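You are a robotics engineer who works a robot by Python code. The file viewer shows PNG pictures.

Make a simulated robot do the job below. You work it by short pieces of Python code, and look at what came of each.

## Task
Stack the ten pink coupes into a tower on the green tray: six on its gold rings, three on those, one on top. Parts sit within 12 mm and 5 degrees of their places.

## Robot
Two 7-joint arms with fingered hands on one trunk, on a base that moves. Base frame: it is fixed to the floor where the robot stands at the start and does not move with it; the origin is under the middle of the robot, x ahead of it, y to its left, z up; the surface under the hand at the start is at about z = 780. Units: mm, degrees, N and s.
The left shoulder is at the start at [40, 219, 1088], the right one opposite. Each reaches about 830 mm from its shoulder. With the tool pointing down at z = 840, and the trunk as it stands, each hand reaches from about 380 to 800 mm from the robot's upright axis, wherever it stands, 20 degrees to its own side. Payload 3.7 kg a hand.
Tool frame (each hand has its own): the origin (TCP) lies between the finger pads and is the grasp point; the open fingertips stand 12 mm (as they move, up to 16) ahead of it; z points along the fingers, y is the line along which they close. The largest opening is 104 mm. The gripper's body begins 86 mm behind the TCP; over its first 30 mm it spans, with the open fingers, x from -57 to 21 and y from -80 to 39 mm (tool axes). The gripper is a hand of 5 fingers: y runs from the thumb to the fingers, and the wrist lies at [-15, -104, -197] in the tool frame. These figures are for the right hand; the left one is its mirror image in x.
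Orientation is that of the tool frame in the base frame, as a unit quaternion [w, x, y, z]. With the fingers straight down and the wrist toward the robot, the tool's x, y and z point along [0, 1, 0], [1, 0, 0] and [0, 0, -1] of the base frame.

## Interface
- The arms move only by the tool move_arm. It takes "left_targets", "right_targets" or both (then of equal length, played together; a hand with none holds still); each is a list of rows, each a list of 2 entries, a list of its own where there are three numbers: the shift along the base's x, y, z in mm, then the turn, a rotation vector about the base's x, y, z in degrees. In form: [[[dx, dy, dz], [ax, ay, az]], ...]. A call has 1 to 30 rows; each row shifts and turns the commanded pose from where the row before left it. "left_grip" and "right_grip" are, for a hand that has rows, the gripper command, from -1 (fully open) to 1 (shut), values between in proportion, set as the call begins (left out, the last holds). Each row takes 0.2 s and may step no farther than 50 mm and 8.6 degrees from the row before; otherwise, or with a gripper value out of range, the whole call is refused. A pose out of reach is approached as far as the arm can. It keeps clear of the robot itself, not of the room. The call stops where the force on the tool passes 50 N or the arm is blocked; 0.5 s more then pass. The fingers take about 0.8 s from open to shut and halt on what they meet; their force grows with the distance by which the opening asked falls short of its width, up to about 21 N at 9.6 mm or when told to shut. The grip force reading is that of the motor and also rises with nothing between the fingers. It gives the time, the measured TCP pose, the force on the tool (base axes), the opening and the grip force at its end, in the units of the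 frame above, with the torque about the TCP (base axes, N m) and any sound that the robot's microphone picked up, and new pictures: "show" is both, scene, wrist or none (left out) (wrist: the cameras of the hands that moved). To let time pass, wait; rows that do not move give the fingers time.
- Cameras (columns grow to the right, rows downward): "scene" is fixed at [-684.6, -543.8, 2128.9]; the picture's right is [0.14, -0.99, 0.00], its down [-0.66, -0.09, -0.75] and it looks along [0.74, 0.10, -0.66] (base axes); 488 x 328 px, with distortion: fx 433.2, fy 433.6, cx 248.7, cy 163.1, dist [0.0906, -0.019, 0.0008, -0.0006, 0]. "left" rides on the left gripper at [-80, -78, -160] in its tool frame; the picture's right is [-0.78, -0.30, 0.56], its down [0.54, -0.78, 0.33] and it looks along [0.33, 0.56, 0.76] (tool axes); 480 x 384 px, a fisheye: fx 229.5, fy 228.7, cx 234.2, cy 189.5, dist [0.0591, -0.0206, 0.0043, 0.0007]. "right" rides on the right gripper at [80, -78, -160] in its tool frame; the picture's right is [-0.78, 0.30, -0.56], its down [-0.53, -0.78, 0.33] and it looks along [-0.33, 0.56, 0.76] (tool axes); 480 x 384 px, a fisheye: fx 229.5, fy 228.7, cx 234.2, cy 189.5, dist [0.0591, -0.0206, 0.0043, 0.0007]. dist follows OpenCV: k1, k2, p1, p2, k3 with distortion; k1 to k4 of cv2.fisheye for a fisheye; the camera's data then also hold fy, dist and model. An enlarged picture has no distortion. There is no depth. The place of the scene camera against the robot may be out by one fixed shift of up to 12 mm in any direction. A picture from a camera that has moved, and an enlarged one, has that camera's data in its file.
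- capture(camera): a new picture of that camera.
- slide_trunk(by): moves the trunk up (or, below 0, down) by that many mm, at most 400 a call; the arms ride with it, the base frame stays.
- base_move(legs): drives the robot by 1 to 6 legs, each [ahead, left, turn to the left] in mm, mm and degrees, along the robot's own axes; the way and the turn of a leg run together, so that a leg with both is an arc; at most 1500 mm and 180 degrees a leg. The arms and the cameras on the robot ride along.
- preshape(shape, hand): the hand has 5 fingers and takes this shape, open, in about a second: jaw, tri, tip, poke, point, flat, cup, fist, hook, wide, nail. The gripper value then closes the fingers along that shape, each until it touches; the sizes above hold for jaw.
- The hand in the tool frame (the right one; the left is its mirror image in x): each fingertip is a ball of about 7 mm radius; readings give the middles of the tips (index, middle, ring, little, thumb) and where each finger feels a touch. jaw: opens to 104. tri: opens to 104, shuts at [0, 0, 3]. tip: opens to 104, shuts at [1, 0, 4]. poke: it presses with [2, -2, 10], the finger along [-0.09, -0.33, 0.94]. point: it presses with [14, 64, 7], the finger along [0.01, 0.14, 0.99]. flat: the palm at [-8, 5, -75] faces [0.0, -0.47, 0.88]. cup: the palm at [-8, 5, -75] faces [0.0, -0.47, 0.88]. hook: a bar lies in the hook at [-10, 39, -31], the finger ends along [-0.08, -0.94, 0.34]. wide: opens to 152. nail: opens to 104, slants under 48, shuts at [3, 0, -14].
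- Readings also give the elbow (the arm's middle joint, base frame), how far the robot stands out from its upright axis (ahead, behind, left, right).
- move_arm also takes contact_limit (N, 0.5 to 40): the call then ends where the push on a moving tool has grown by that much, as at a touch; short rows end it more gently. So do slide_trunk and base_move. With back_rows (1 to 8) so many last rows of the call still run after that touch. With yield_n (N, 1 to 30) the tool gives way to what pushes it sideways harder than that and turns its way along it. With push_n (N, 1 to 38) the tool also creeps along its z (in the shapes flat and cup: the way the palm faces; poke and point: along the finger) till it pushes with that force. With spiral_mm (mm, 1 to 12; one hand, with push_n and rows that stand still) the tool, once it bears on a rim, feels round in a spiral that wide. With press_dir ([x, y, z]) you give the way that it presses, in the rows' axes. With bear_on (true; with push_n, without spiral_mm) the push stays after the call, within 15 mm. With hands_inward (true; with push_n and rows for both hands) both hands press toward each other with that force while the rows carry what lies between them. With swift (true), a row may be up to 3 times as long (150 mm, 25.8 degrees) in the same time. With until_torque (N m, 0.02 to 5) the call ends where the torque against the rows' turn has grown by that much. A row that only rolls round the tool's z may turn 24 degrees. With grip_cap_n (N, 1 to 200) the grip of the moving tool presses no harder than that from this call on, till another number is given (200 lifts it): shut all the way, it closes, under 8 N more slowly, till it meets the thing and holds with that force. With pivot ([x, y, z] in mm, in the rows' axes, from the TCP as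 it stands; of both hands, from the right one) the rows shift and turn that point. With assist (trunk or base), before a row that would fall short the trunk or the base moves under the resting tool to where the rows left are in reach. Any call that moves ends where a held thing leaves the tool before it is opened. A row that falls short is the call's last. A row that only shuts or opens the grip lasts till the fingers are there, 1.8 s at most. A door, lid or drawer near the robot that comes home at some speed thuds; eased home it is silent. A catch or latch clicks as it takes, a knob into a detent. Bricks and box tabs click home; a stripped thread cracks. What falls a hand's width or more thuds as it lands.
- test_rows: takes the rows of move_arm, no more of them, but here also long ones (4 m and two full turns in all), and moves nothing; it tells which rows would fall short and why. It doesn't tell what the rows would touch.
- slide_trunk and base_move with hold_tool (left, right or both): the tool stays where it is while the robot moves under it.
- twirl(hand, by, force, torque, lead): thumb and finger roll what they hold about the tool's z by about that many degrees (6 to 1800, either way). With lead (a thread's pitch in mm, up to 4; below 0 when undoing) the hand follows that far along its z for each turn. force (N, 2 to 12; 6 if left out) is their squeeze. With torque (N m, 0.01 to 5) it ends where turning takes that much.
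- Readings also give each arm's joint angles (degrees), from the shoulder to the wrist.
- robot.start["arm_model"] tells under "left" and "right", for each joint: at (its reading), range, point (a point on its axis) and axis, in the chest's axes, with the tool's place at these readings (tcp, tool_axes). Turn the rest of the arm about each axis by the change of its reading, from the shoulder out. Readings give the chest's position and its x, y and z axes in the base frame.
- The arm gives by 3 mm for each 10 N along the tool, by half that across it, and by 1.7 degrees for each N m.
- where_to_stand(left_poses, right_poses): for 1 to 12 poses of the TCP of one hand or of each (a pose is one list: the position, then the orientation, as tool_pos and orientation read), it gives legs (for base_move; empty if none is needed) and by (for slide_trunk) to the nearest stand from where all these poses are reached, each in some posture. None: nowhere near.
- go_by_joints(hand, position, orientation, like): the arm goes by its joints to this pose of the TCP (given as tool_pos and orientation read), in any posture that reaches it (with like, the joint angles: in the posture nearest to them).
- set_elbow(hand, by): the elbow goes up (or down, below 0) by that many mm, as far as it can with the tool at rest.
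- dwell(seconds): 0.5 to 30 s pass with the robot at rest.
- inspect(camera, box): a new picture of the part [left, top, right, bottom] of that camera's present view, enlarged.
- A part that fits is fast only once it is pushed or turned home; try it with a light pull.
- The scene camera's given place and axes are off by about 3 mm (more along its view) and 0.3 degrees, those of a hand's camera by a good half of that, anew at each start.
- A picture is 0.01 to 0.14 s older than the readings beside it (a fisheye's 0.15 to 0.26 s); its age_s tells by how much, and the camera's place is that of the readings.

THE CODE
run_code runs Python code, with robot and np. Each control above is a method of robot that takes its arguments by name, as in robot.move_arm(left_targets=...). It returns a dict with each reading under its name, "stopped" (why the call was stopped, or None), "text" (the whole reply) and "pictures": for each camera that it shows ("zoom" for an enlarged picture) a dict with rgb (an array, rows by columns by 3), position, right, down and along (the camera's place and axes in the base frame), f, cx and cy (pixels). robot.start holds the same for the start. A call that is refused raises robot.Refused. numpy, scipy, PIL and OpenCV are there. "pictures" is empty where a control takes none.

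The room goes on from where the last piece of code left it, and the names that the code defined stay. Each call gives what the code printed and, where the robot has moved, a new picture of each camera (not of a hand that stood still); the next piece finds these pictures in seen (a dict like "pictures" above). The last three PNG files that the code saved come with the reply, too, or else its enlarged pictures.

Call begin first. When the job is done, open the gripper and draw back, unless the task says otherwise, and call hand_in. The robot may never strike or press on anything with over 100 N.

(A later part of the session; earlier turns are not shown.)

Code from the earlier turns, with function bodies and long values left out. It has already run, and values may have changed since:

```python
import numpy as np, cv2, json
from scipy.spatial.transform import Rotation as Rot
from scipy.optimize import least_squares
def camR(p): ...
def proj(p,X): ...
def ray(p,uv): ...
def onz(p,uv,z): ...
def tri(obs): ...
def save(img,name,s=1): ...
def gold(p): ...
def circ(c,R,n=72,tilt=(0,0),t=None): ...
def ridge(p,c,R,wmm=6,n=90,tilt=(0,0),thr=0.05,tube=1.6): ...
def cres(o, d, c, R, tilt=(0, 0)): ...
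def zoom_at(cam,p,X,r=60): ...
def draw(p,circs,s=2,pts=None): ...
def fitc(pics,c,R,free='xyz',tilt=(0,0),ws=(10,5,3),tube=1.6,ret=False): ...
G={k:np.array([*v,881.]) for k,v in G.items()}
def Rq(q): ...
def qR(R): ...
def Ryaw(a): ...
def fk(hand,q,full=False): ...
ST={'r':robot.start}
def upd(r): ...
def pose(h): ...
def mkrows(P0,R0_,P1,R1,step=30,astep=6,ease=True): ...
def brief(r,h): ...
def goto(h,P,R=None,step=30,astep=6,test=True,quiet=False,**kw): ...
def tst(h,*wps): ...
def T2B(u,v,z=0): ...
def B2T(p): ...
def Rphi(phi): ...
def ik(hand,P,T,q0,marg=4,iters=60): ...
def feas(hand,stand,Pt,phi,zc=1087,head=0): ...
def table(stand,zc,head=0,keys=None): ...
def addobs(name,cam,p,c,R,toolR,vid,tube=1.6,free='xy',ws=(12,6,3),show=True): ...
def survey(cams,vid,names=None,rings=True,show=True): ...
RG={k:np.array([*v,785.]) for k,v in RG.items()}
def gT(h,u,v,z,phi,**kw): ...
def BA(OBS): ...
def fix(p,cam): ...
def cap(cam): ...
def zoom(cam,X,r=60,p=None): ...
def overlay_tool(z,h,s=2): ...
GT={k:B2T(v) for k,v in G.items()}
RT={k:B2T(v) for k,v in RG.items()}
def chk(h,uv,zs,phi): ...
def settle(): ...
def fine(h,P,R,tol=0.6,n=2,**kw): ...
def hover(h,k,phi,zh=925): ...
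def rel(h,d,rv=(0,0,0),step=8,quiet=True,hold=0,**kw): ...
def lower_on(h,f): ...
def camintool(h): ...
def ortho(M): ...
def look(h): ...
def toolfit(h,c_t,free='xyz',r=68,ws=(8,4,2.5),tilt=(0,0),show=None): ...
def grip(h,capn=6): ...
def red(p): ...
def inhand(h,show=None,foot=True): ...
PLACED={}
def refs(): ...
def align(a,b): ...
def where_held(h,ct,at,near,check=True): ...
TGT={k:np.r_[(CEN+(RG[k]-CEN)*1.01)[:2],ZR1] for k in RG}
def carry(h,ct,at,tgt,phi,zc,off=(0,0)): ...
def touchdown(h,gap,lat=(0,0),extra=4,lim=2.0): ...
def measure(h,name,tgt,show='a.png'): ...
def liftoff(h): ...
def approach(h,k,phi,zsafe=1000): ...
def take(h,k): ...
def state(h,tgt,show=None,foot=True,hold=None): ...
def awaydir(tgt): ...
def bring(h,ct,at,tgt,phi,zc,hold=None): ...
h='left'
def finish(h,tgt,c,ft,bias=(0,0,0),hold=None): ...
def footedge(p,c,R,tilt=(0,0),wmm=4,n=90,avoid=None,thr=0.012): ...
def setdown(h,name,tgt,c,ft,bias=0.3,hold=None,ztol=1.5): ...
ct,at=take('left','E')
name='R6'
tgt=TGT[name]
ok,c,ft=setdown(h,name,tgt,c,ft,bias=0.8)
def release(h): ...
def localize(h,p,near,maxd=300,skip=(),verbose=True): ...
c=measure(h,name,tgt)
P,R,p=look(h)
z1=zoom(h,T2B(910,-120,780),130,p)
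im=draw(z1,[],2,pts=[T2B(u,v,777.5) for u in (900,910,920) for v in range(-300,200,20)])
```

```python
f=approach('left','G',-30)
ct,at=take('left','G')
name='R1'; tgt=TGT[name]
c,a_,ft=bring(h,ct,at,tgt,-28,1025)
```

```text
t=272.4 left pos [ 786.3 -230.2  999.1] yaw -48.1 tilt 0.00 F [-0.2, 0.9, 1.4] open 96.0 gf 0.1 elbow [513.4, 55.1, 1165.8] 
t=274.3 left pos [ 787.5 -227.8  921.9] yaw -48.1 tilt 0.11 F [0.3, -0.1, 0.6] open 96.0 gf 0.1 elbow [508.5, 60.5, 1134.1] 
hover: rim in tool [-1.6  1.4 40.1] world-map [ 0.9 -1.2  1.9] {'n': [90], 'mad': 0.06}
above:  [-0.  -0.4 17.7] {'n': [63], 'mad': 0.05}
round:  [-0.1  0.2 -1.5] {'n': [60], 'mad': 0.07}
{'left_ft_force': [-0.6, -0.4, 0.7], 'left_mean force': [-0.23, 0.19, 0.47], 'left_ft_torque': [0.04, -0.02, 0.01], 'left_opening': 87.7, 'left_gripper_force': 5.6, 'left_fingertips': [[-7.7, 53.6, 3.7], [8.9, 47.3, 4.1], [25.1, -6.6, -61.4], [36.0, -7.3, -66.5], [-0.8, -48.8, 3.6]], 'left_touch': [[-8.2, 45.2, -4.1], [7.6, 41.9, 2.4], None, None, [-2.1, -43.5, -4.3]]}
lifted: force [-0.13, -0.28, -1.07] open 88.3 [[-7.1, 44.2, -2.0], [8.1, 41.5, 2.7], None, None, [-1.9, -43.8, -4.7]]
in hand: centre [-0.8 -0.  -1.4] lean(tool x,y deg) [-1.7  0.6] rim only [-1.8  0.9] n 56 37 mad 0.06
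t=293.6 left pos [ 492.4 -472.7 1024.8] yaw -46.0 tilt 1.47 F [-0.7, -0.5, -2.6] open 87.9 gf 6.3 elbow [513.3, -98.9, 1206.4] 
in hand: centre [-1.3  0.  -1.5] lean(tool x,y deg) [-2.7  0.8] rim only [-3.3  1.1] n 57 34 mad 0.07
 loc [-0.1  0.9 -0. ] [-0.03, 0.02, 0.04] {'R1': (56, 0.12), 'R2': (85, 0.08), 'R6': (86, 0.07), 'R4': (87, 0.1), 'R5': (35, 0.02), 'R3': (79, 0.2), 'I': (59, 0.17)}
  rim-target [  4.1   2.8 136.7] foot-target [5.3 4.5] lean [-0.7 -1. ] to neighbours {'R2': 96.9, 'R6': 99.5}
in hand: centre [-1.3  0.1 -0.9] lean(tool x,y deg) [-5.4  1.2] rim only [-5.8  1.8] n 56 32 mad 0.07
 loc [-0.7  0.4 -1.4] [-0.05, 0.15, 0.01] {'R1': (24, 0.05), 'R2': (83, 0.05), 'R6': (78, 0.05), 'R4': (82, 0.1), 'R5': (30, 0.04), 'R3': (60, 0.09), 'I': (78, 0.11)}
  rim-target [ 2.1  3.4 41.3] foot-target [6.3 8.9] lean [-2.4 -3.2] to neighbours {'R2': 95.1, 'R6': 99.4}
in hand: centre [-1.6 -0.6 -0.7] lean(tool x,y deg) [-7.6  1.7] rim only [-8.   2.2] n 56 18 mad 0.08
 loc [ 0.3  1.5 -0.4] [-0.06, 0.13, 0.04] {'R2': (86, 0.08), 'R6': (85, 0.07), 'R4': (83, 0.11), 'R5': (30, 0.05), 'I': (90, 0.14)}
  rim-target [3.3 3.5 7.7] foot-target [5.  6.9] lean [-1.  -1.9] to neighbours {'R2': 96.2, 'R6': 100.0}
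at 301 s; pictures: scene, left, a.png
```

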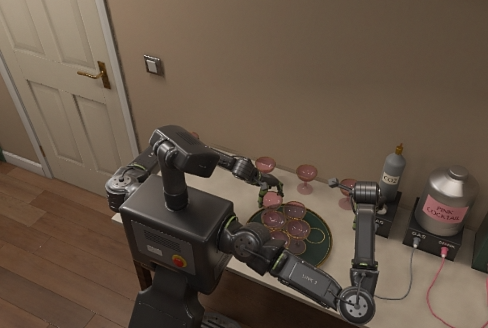

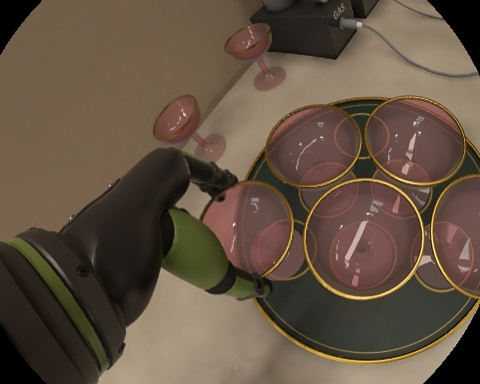

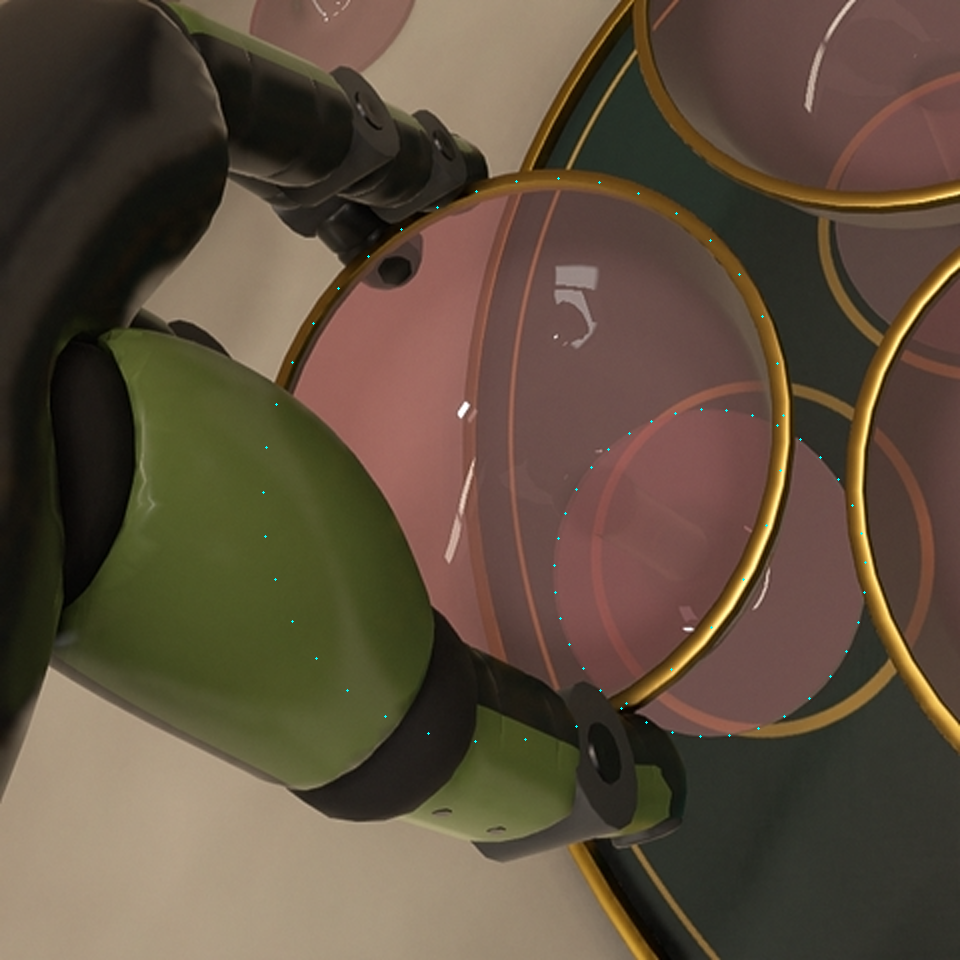

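```python
st,r=touchdown(h,c[2]-tgt[2],(-2.6,-3.8))
print(r['left_fingertips'],r['left_touch'])
c,a_,ft=state(h,tgt,'a.png')
```

```text
touch: stopped in row 10 (left hand): the force on the tool changed by as much as was asked; the commanded pose now lies on the row's line, as far along as the tool got F [0.5, 0.7, -1.2] mean [-0.04, -0.18, -1.46] torque [-0.02, 0.0, -0.01] open 87.0
[[-7.8, 51.5, 4.5], [8.9, 46.7, 5.4], [25.9, -4.7, -65.1], [37.1, -5.4, -69.7], [-0.5, -49.6, 3.2]] [[-6.7, 45.4, -2.6], [6.8, 42.7, 3.7], None, None, [-3.6, -43.4, -3.8]]
in hand: centre [-2.   0.1 -1. ] lean(tool x,y deg) [-6.1  1.8] rim only [-6.4  2.4] n 56 31 mad 0.05
 loc [-0.7  0.6  0.4] [-0.15, 0.13, -0.02] {'R1': (21, 0.05), 'R2': (86, 0.06), 'R6': (83, 0.09), 'R4': (81, 0.09), 'R5': (30, 0.04), 'I': (90, 0.17)}
  rim-target [ 0.5 -2.4  1.7] foot-target [ 0.3 -0.8] lean [ 0.1 -0.9] to neighbours {'R2': 92.4, 'R6': 93.5}
at 304 s; pictures: scene, left, a.png
```

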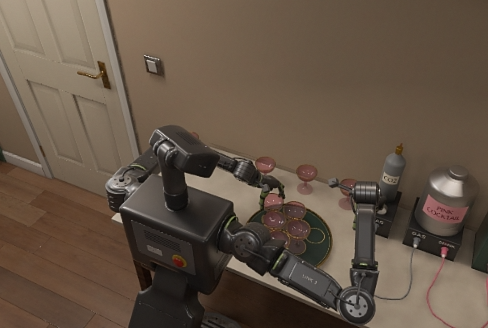

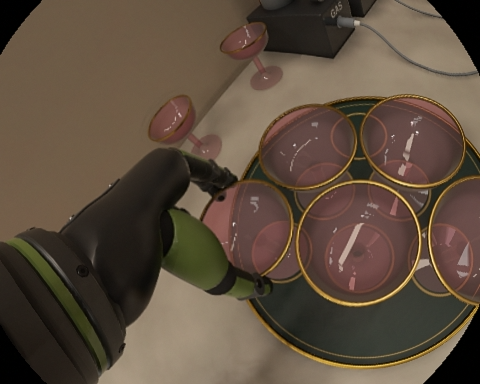

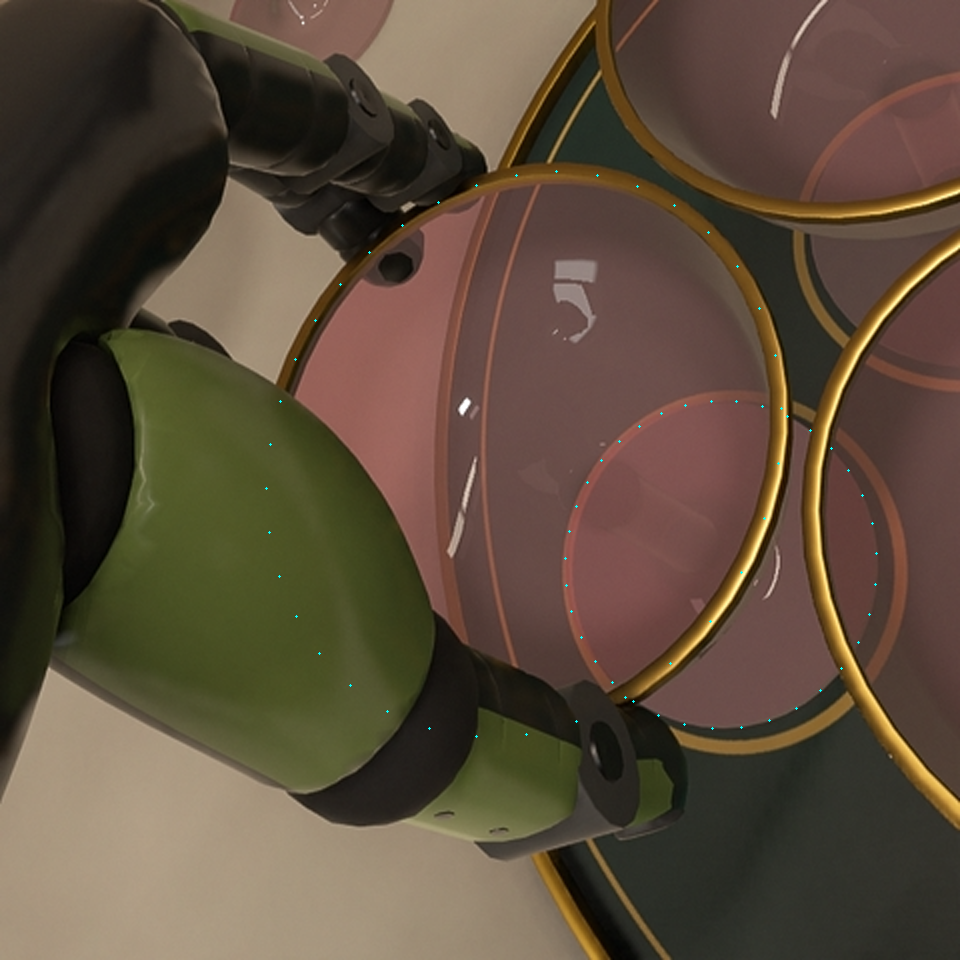

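```python
def nudge_down(h,maxmm=3):
    for i in range(int(maxmm/0.6)):
        r=upd(robot.move_arm(**{h+'_targets':[[[0,0,-0.3],[0,0,0]]]*2+[[[0,0,0],[0,0,0]]]*1},contact_limit=4))
        r=upd(robot.dwell(seconds=0.8)); fz=r[h+'_mean force'][2]; print('  down %.1f'%(0.6*(i+1)),r[h+'_mean force'])
        if fz>-0.45: return True
    return False
print(nudge_down(h))
c,a_,ft=state(h,tgt,'a.png')
```

```text
down 0.6 [-0.03, -0.05, -1.55]
  down 1.2 [0.41, -0.02, -1.46]
  down 1.8 [0.13, -0.18, -1.07]
  down 2.4 [-0.01, 0.01, -1.56]
  down 3.0 [0.32, 0.14, 0.13]
True
in hand: centre [-1.5  0.  -1.6] lean(tool x,y deg) [-6.6  1.2] rim only [-7.1  1.5] n 56 28 mad 0.08
 loc [-0.6  0.1 -0.1] [-0.05, 0.05, 0.01] {'R1': (20, 0.08), 'R2': (86, 0.06), 'R6': (85, 0.07), 'R4': (84, 0.12), 'R5': (30, 0.03), 'I': (90, 0.19)}
  rim-target [ 0.6 -2.   0.4] foot-target [ 1.8 -0.5] lean [-0.7 -0.8] to neighbours {'R2': 92.5, 'R6': 93.9}
at 313 s; pictures: scene, a.png
```

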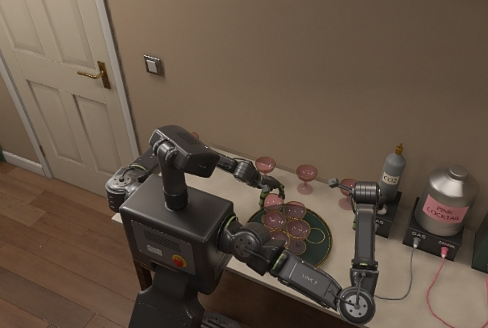

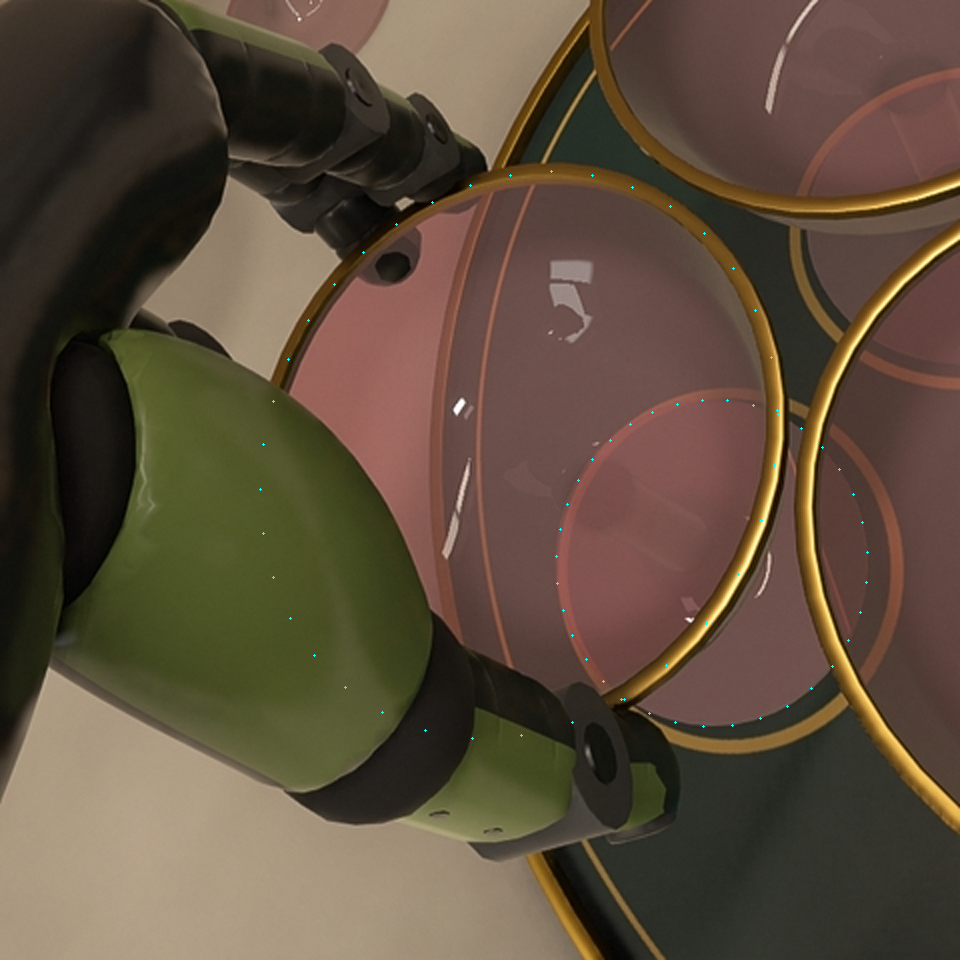

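```python
release(h)
c=measure(h,name,tgt); PLACED[name]=c
print({k:round(float(np.linalg.norm(c-v)),1) for k,v in PLACED.items() if 0<np.linalg.norm(c-v)<125})
goto(h,pose(h)[0]*[1,1,0]+[0,0,1010],step=25)
gT(h,660,130,1010,-15)
print(ST['r']['left_fingertips'])
r=upd(robot.preshape(shape='jaw',hand='left')); print(r['left_fingertips'])
r=upd(robot.preshape(shape='tri',hand='left')); print(r['left_fingertips'],r['left_opening'])
for g in (-0.6,-1):
    r=upd(robot.move_arm(left_targets=[[[0,0,0],[0,0,0]]]*2,left_grip=g,grip_cap_n=200)); print(g,r['left_fingertips'],r['left_opening'])
```

```text
released: open 99.0 [ 57.3  59.2 -60. ] touch None
 loc [-0.   1.2 -1. ] [-0.07, 0.04, 0.01] {'R2': (85, 0.05), 'R6': (75, 0.07), 'R4': (75, 0.09), 'R5': (30, 0.06), 'R3': (77, 0.1), 'I': (69, 0.15)}
R1 stands at [ 489.9 -476.9  888.3] off target [ 1.4  0.7 -0.7] tilt [ 0.2 -0.2] {'n': [64], 'mad': 0.04}
{'R2': 93.8, 'R6': 96.6}
t=319.4 left pos [ 489.7 -477.1 1010.6] yaw -46.0 tilt 5.53 F [-0.2, -0.6, 0.4] open 99.0 gf 0.2 elbow [515.5, -93.0, 1185.8] 
t=324.0 left pos [ 668.3  -80.1 1011. ] yaw -32.9 tilt 0.23 F [-0.3, 0.5, -0.5] open 99.0 gf 0.0 elbow [405.4, 215.0, 1165.9] 
[[-8.1, 57.3, 3.0], [9.8, 59.2, 4.0], [25.0, -6.5, -55.2], [36.4, -7.8, -63.0], [-0.2, -59.2, 1.6]]
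[[-6.4, 53.6, 4.7], [11.1, 58.8, 4.4], [27.6, 56.6, 1.1], [43.5, 47.9, -15.1], [-0.2, -59.2, 1.6]]
[[-8.2, 57.9, 2.6], [9.2, 58.1, 4.7], [25.1, -6.5, -53.0], [36.5, -8.4, -57.3], [-0.2, -59.2, 1.6]] 96.3
-0.6 [[-9.0, 48.9, 3.8], [9.3, 49.0, 4.6], [25.1, -7.4, -54.9], [36.2, -9.2, -62.4], [0.2, -49.3, 2.2]] 85.1
-1 [[-8.8, 58.9, 2.9], [9.0, 59.2, 3.7], [25.1, -7.4, -54.9], [36.2, -9.2, -62.4], [0.7, -59.4, 1.3]] 96.4
at 333 s; pictures: scene, left, a.png
```

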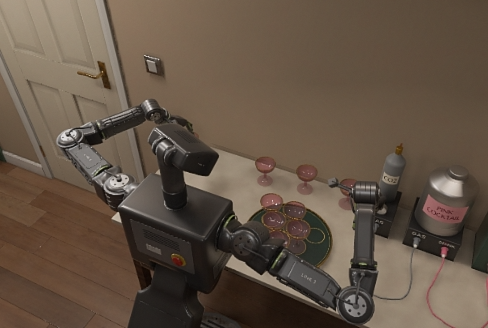

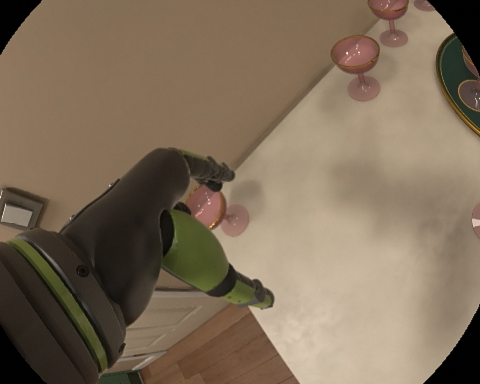

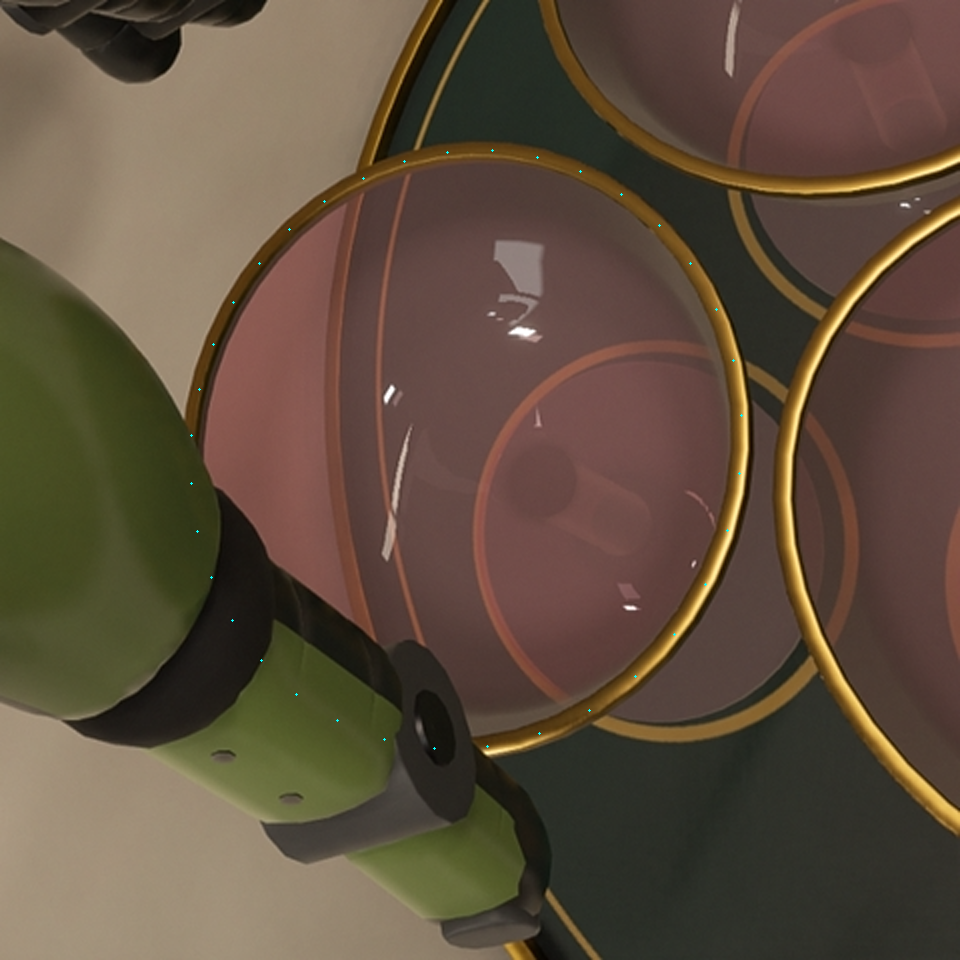

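```python
print(ST['r']['right_joint angles'])
def chk2(h,*wps):
    t=tst(h,*[(T2B(u,v,z),Rphi(ph)) for u,v,z,ph in wps]); return t['text'].split('\n'+h+' fingertips')[0][:500]
H_=GT['H'];R5_=RT['R5']
for ph in (20,25,30):
    print(ph,chk2('right',(620,-500,1080,-5),(H_[0],H_[1],1020,0),(H_[0],H_[1],876,0),(H_[0],H_[1],1025,0),(R5_[0],R5_[1]-3,1025,ph),(R5_[0],R5_[1],884,ph)))
for k,ph in (('I',-40),('I',-50),('J',-30),('J',-40),('J',-50),('C',-20),('C',20),('C',-90)):
    print(k,ph,chk2('right',(620,-500,1080,-5),(GT[k][0],GT[k][1],1020,ph),(GT[k][0],GT[k][1],876,ph)))
```

```text
[146.3, 104.3, -112.3, 118.5, -98.5, 90.0, -160.8]
20 every row is in reach
25 every row is in reach
30 every row is in reach
I -40 every row is in reach
I -50 every row is in reach
J -30 every row is in reach
J -40 every row is in reach
J -50 every row is in reach
C -20 every row is in reach
C 20 every row is in reach
C -90 every row is in reach
at 338 s; pictures: scene
```

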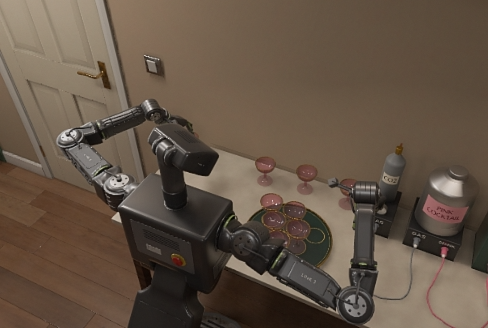

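```python
h='right'
r=upd(robot.move_arm(right_targets=[[[0,0,0],[0,0,0]]]*2,right_grip=-1)); print(r['right_fingertips'])
gT(h,660,-470,1060,-25)
gT(h,GT['I'][0],GT['I'][1],1000,-42); settle()
def armpts(h):
    r=ST['r']; p,t,pts,axs=fk(h,r[h+'_joint angles'],True); A=np.array(r['chest axes']); c=np.array(r['chest position'])
    W=pts@A+c
    return np.array([B2T(w) for w in W[[1,3,4,5,6]]])
print(armpts(h),ST['r']['right_joint angles'])
```

```text
[[8.8, 57.7, 3.1], [-9.2, 58.8, 4.0], [-25.5, -6.5, -55.3], [-36.8, -7.3, -61.0], [0.2, -59.9, 2.5]]
t=345.1 right pos [ 480.9 -650.8 1059.3] yaw -42.9 tilt 0.23 F [0.0, -0.2, 0.4] open 101.4 gf 0.0 elbow [139.8, -737.9, 1277.9] 
t=348.1 right pos [ 691.1 -606.7  998.9] yaw -60.3 tilt 0.36 F [0.2, 0.7, 0.7] open 101.4 gf 0.1 elbow [339.9, -596.2, 1239.7] 
[[ 206.9 -399.7 1162.7]
 [ 509.4 -458.5 1240.6]
 [ 596.  -418.  1233.2]
 [ 754.9 -303.  1198.8]
 [ 779.7 -325.2 1155. ]] [106.2, 14.0, -117.8, 56.0, -101.1, 74.6, -93.1]
at 349 s; pictures: scene, right
```

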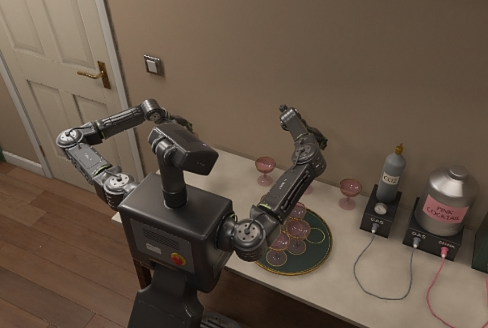

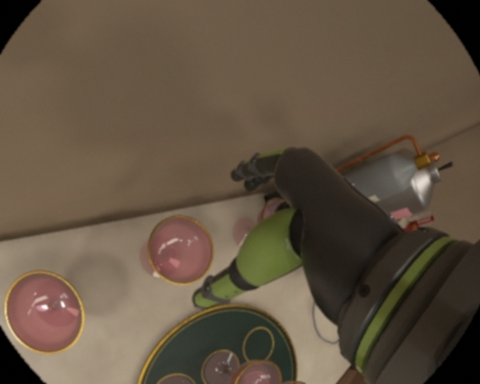

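```python
f=approach('right','I',-42)
save(draw(f['z'],[f['w']]),'a.png'); print(ST['r']['right_mean force'],ST['r'].get('right_touch'),armpts(h))
```

```text
t=352.2 right pos [ 691.2 -608.2 1000.9] yaw -59.6 tilt 0.23 F [0.1, -0.8, 0.0] open 101.4 gf 0.0 elbow [339.9, -596.2, 1239.7] 
t=354.2 right pos [ 689.3 -607.6  923.8] yaw -60.1 tilt 0.00 F [0.7, 0.2, 0.2] open 101.4 gf 0.0 elbow [346.8, -596.8, 1203.6] 
hover: rim in tool [-1.   0.9 42.1] world-map [-1.4 -2.6 -0.7] {'n': [66], 'mad': 0.03}
above:  [-0.4 -0.6 18.7] {'n': [58], 'mad': 0.05}
round:  [-1.  -0.3 -4.5] {'n': [53], 'mad': 0.07}
round:  [ 0.  -0.4 -1.6] {'n': [54], 'mad': 0.05}
[0.06, -0.02, -0.22] None [[ 207.2 -398.7 1161.5]
 [ 520.2 -452.3 1176.2]
 [ 604.1 -414.1 1149.8]
 [ 754.5 -304.7 1078.7]
 [ 779.1 -327.1 1034.9]]
at 366 s; pictures: scene, right, a.png
```

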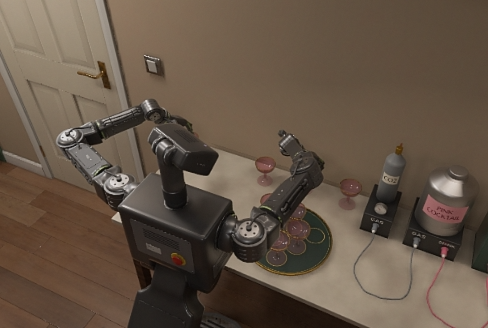

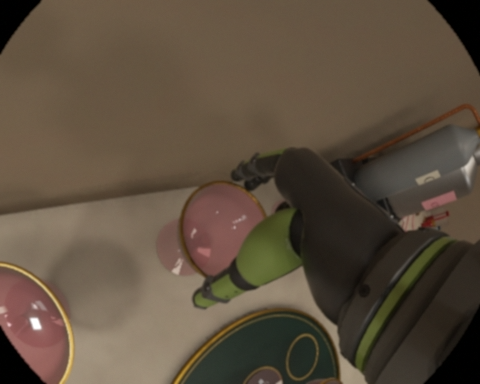

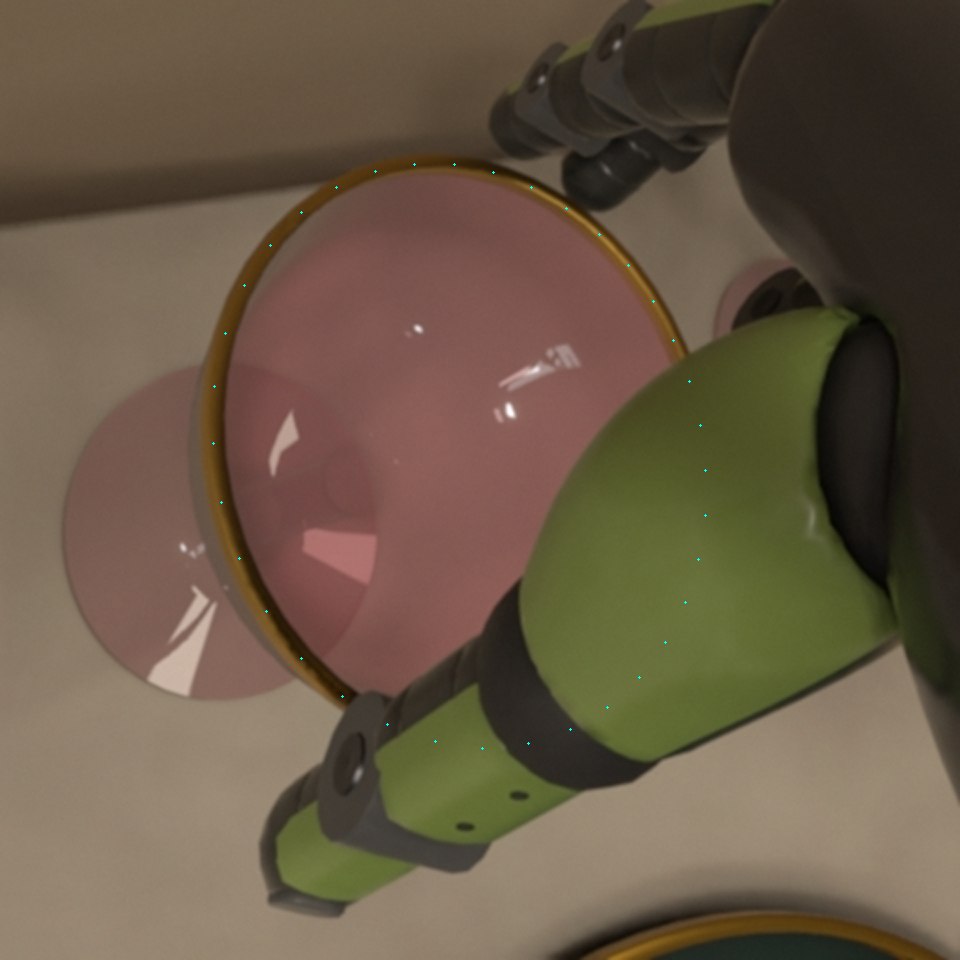

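```python
def bring(h,ct,at,tgt,phi,zc,hold=None):
    aw=awaydir(tgt)
    at2=np.array([at[0]*0.5,at[1],at[2]])
    r=carry(h,ct,at2,tgt+aw*5,phi,zc); assert not r['stopped']
    c,a_,ft=state(h,tgt,hold=hold)
    assert np.linalg.norm((c-tgt-aw*5)[:2])<7
    r=rel(h,(tgt+aw*5-c)*[1,1,0]*0.8+[0,0,tgt[2]+42-c[2]],step=12,contact_limit=3); assert not r['stopped']; settle()
    c,a_,ft=state(h,tgt,hold=hold)
    rv=align(a_,np.array([0,0,1.])).as_rotvec(degrees=True)*0.6
    if np.linalg.norm(rv)<0.7: rv=rv*0
    r=rel(h,(tgt+aw*2.5-c)*[1,1,0]*0.8+[0,0,tgt[2]+8-c[2]],rv,step=5,contact_limit=3); assert not r['stopped']; settle()
    return state(h,tgt,'a.png',hold=hold)
ct,at=take('right','I')
name='R5'; tgt=TGT[name]
c,a_,ft=bring(h,ct,at,tgt,26,1025); print(armpts(h),ST['r']['right_joint angles'])
```

```text
{'right_ft_force': [-0.1, -0.2, 0.0], 'right_mean force': [0.31, 0.22, -0.22], 'right_ft_torque': [-0.01, 0.02, 0.01], 'right_opening': 82.5, 'right_gripper_force': 6.0, 'right_fingertips': [[9.1, 47.0, 3.9], [-9.9, 46.0, 4.1], [-25.2, -5.7, -63.8], [-36.3, -6.5, -69.6], [0.3, -49.9, 3.0]], 'right_touch': [[7.0, 42.7, -4.0], [-7.9, 40.7, 2.4], None, None, [0.3, -45.6, -5.3]]}
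lifted: force [-0.31, -0.21, -1.45] open 82.4 [[6.8, 43.4, -4.1], [-8.9, 40.5, 3.0], None, None, [0.1, -44.8, -5.6]]
in hand: centre [-0.1 -0.6 -2. ] lean(tool x,y deg) [-0.9  0.2] rim only [-1.  -0.1] n 54 37 mad 0.08
t=382.3 right pos [ 431.4 -658.4 1025.9] yaw 7.9 tilt 0.47 F [0.2, 0.2, -1.1] open 83.0 gf 5.8 elbow [44.5, -761.8, 1193.8] 
in hand: centre [-0.6 -1.  -1.9] lean(tool x,y deg) [-1.6 -0.4] rim only [-0.8 -0.2] n 53 36 mad 0.09
 loc [ 0.8 -2.3 -0. ] [0.08, -0.07, 0.02] {'R5': (42, 0.06), 'R6': (88, 0.12), 'R4': (87, 0.07), 'R2': (88, 0.19), 'R3': (73, 0.17), 'R1': (89, 0.17)}
  rim-target [  2.4  -3.5 139. ] foot-target [ 3.1 -0.9] lean [-0.4 -1.5] to neighbours {'R4': 96.6, 'R6': 94.8}
in hand: centre [-0.6 -0.9 -1.9] lean(tool x,y deg) [-2.1  0.2] rim only [-1.4  1. ] n 54 33 mad 0.08
 loc [ 1.8 -1.   0.8] [0.11, -0.09, -0.06] {'R5': (24, 0.08), 'R6': (82, 0.15), 'R4': (88, 0.16), 'R2': (81, 0.16), 'R1': (81, 0.22)}
  rim-target [ 2.5 -5.7 43.6] foot-target [ 2.1 -2.5] lean [ 0.2 -1.8] to neighbours {'R4': 98.3, 'R6': 96.8}
in hand: centre [-0.2 -0.8 -1.6] lean(tool x,y deg) [-2.1 -0. ] rim only [-1.7  0.9] n 53 37 mad 0.06
 loc [ 1.7 -0.7 -0.2] [0.09, 0.03, -0.13] {'R6': (86, 0.05), 'R4': (87, 0.12), 'R2': (63, 0.27), 'R1': (80, 0.15), 'J': (22, 0.21)}
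  rim-target [ 0.5 -2.5  6. ] foot-target [ 0.2 -0.9] lean [ 0.2 -0.9] to neighbours {'R4': 94.6, 'R6': 94.3}
[[ 206.  -402.4 1162.9]
 [ 290.7 -708.6 1174.5]
 [ 372.7 -667.5 1146.5]
 [ 520.9 -546.9 1090.5]
 [ 551.2 -533.3 1046.7]] [104.5, 77.7, -120.9, 116.9, -109.5, 38.4, -158.6]
at 410 s; pictures: scene, right, a.png
```

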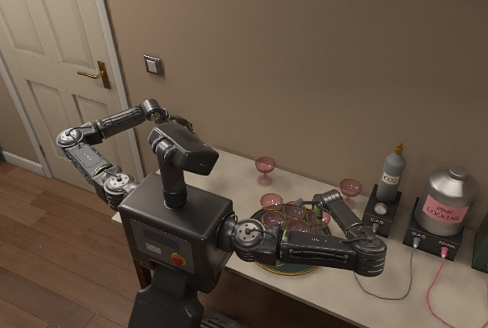

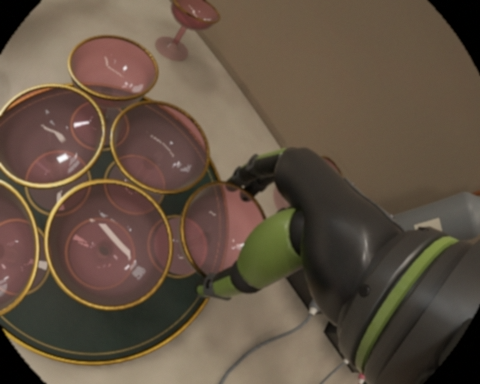

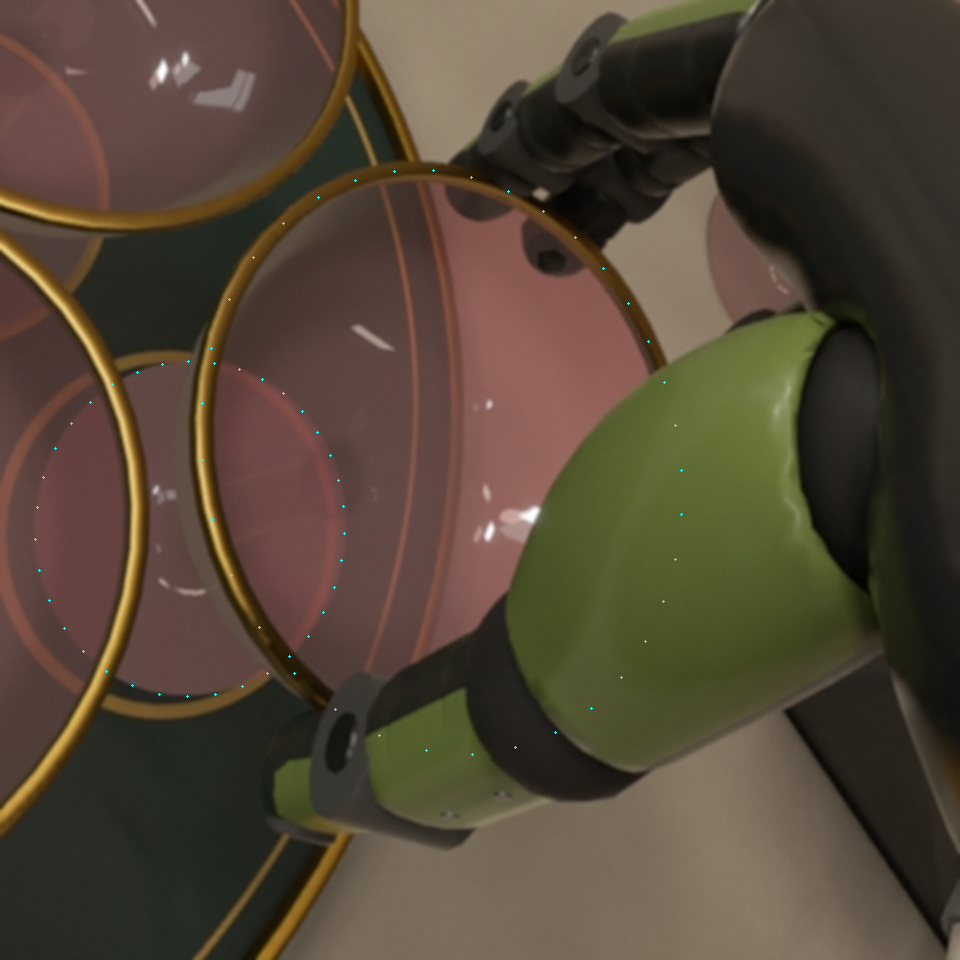

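```python
def setdown(h,name,tgt,c,ft,bias=0.3,hold=None,ztol=1.8,rel_ok=True):
    lat=(tgt+awaydir(tgt)*bias-(ft+c)/2)[:2]*0.7
    st,r=touchdown(h,c[2]-tgt[2],lat)
    borne=r[h+'_mean force'][2]>-0.45
    if not borne: borne=nudge_down(h,3.1)
    c,a_,ft=state(h,tgt,'a.png',hold=hold)
    ok=borne and abs(c[2]-tgt[2])<ztol and np.linalg.norm((ft-tgt)[:2])<3.5 and np.degrees(np.linalg.norm(a_[:2]))<2.5
    print('ok to release',ok)
    if ok and rel_ok:
        release(h); c=measure(h,name,tgt); PLACED[name]=c
        print({k:round(float(np.linalg.norm(c-v)),1) for k,v in PLACED.items() if 0<np.linalg.norm(c-v)<125})
    return ok,c,ft
ok,c,ft=setdown(h,name,tgt,c,ft,bias=1.0)
```

```text
touch: stopped in row 14 (right hand): the force on the tool changed by as much as was asked; the commanded pose now lies on the row's line, as far along as the tool got F [-0.5, -0.4, -0.4] mean [0.0, 0.12, -1.59] torque [-0.03, 0.02, 0.0] open 82.4
  down 0.6 [0.07, 0.14, -0.72]
  down 1.2 [0.09, 0.36, 0.11]
in hand: centre [-0.7 -0.8 -2.7] lean(tool x,y deg) [-1.7  0.1] rim only [-1.3  0.7] n 53 34 mad 0.06
 loc [ 0.8 -1.8  0.6] [0.12, 0.03, -0.03] {'R6': (85, 0.09), 'R4': (87, 0.1), 'R2': (66, 0.31), 'R1': (81, 0.15), 'J': (29, 0.18)}
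  rim-target [ 0.8 -2.1  0.1] foot-target [ 0.4 -1.2] lean [ 0.2 -0.5] to neighbours {'R4': 94.5, 'R6': 93.9}
ok to release True
released: open 103.4 [ 57.6  57.8 -58.5] touch None
 loc [ 1.3 -0.2  0.8] [0.02, -0.02, -0.09] {'R6': (81, 0.08), 'R4': (87, 0.12), 'R2': (86, 0.2), 'R1': (81, 0.16)}
R5 stands at [ 431.3 -657.7  888.3] off target [ 1.1 -1.7 -0.7] tilt [-0.   0.5] {'n': [69], 'mad': 0.05}
{'R4': 94.3, 'R6': 93.4}
at 438 s; pictures: scene, right, a.png
```

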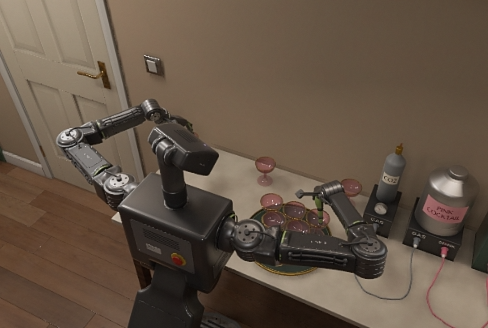

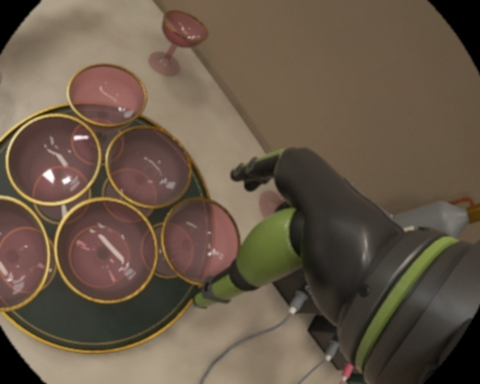

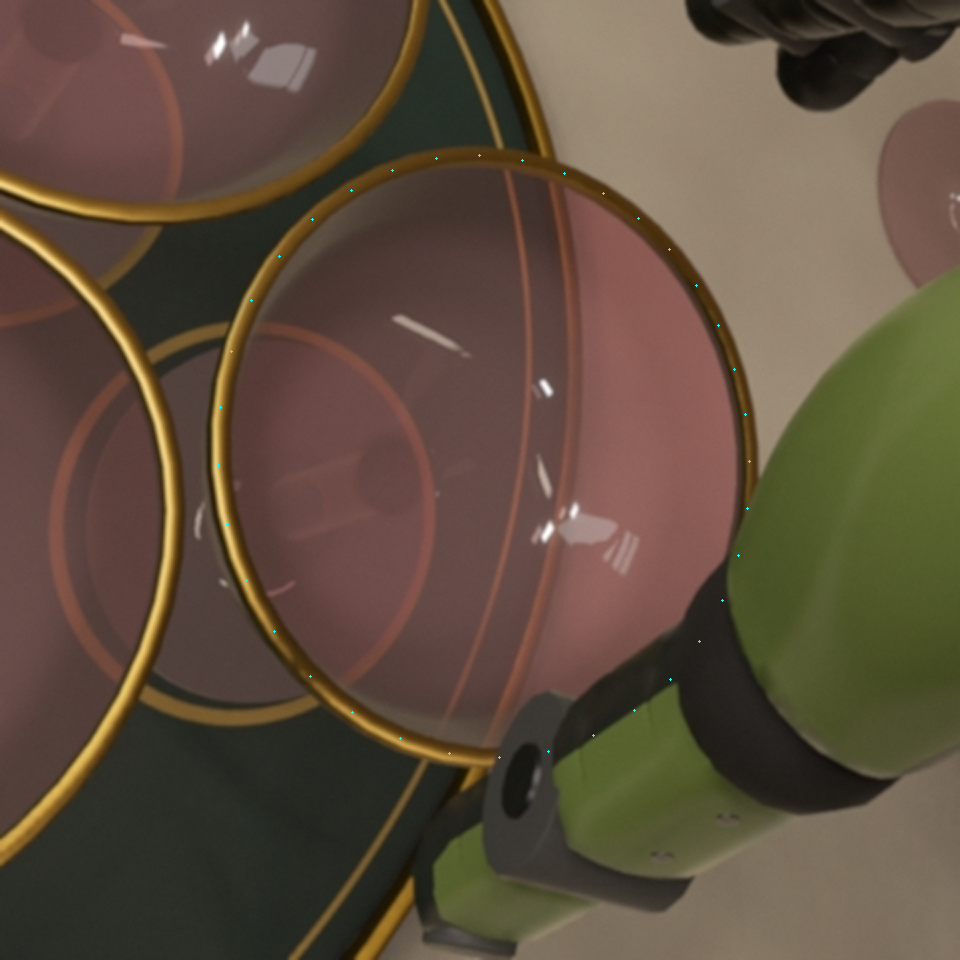

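```python
goto(h,pose(h)[0]*[1,1,0]+[0,0,1030],step=25)
gT(h,560,-620,1060,-15); settle()
P,R,p=look(h)
zb1=zoom(h,T2B(830,-650,930),200,p); save(zb1['rgb'],'a.png',2)
zb2=fix(robot.inspect(camera='scene',box=[325,135,430,245])['pictures']['zoom'],'scene'); save(zb2['rgb'],'b.png',2)
```

```text
t=441.6 right pos [ 429.6 -657.3 1031.1] yaw 7.9 tilt 1.34 F [-0.5, 0.0, 0.2] open 103.4 gf 0.0 elbow [44.7, -764.5, 1192.0] 
t=444.3 right pos [ 342.2 -762.8 1060.5] yaw -32.8 tilt 0.16 F [-0.8, 1.0, 0.1] open 103.4 gf 0.1 elbow [-30.1, -751.5, 1161.7]
at 447 s; pictures: scene, right, a.png, b.png
```

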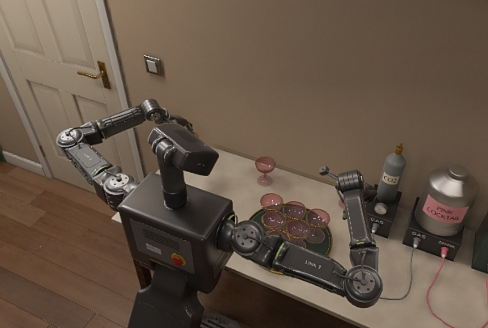

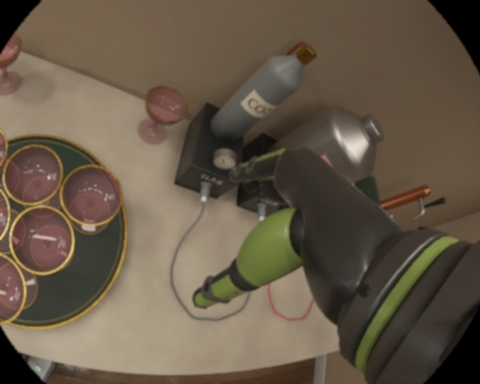

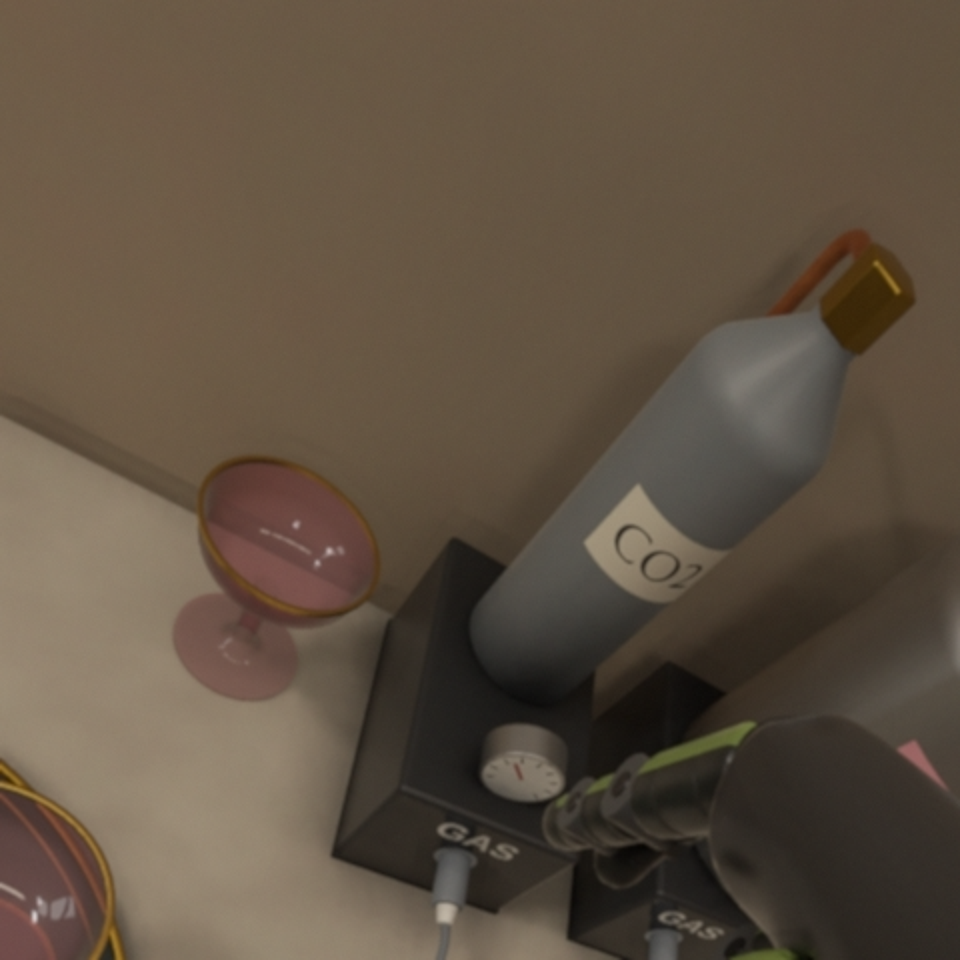

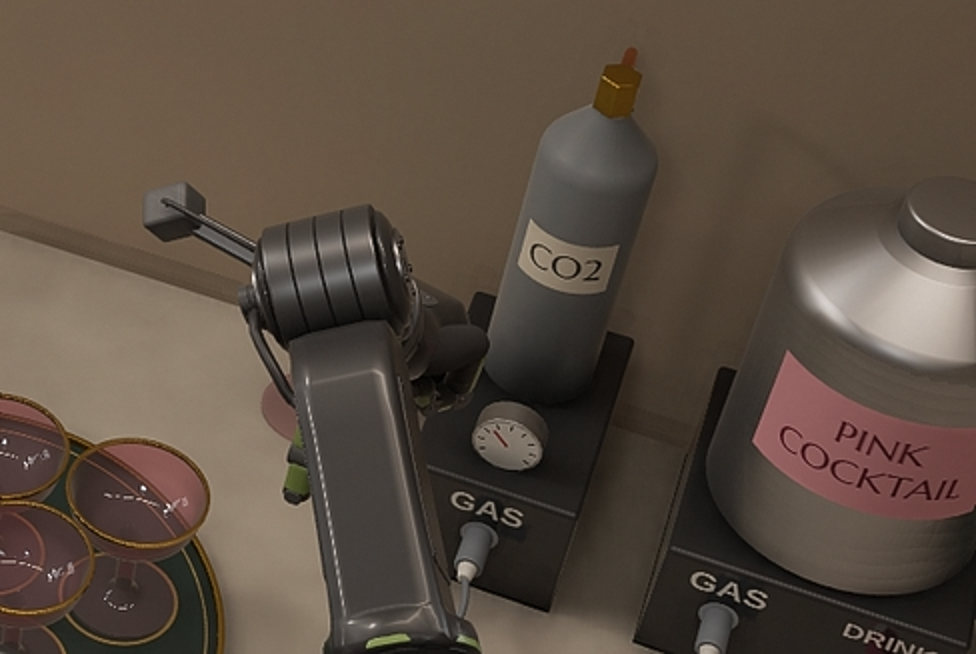

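```python
hh=lambda *a: np.array(a)/2
print('valve top',B2T(tri([(zb1,hh(893,271)),(zb2,hh(623,73))])))
print('box back left top',B2T(tri([(zb1,hh(454,539)),(zb2,hh(474,292))])))
print('box front left bottom',B2T(onz(zb1,hh(333,855),777.5)[0]))
vb=tri([(zb1,hh(893,271)),(zb2,hh(623,73))])
for uv in (hh(560,513),hh(665,610)):
    d=ray(zb1,uv)[0][:2]; d/=np.linalg.norm(d); e=vb[:2]-zb1['position'][:2]; print('bottle radius',abs(d[0]*e[1]-d[1]*e[0]))
print('wall edge',[B2T(q) for q in onz(zb1,np.array([hh(0,416),hh(190,512),hh(392,615)]),777.5)])
# clearance of the hand's outline to bottle and wall for some angles
tp=np.array([[16,66],[-16,74],[-9,76],[16,70],[0,-68],[-40,40],[-50,30],[-58,10],[-58,-30],[-45,-80],[24,41]])
bt=B2T(vb)
for ph in (-10,-20,-30,-40,-50):
    W=np.array([B2T(G['J']+Rphi(ph).apply([a_,b_,0])) for a_,b_ in tp])
    print(ph,'max u %.0f'%W[:,0].max(),'min v %.0f'%W[:,1].min(),'to bottle axis %.0f'%np.linalg.norm(W[:,:2]-bt[:2],axis=1).min())
```

```text
valve top [ 848.2 -692.2 1127.9]
box back left top [ 892.2 -637.6  881.5]
box front left bottom [ 728.1 -639.6  777.5]
bottle radius 32.37620109525872
bottle radius 38.33303617211348
wall edge [array([ 913.5, -405.7,  777.5]), array([ 913.9, -507.1,  777.5]), array([ 913.8, -640.4,  777.5])]
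-10 max u 911 min v -614 to bottle axis 79
-20 max u 909 min v -613 to bottle axis 80
-30 max u 906 min v -613 to bottle axis 79
-40 max u 902 min v -615 to bottle axis 81
-50 max u 895 min v -622 to bottle axis 74
at 447 s; pictures: none, as the robot has not moved
```

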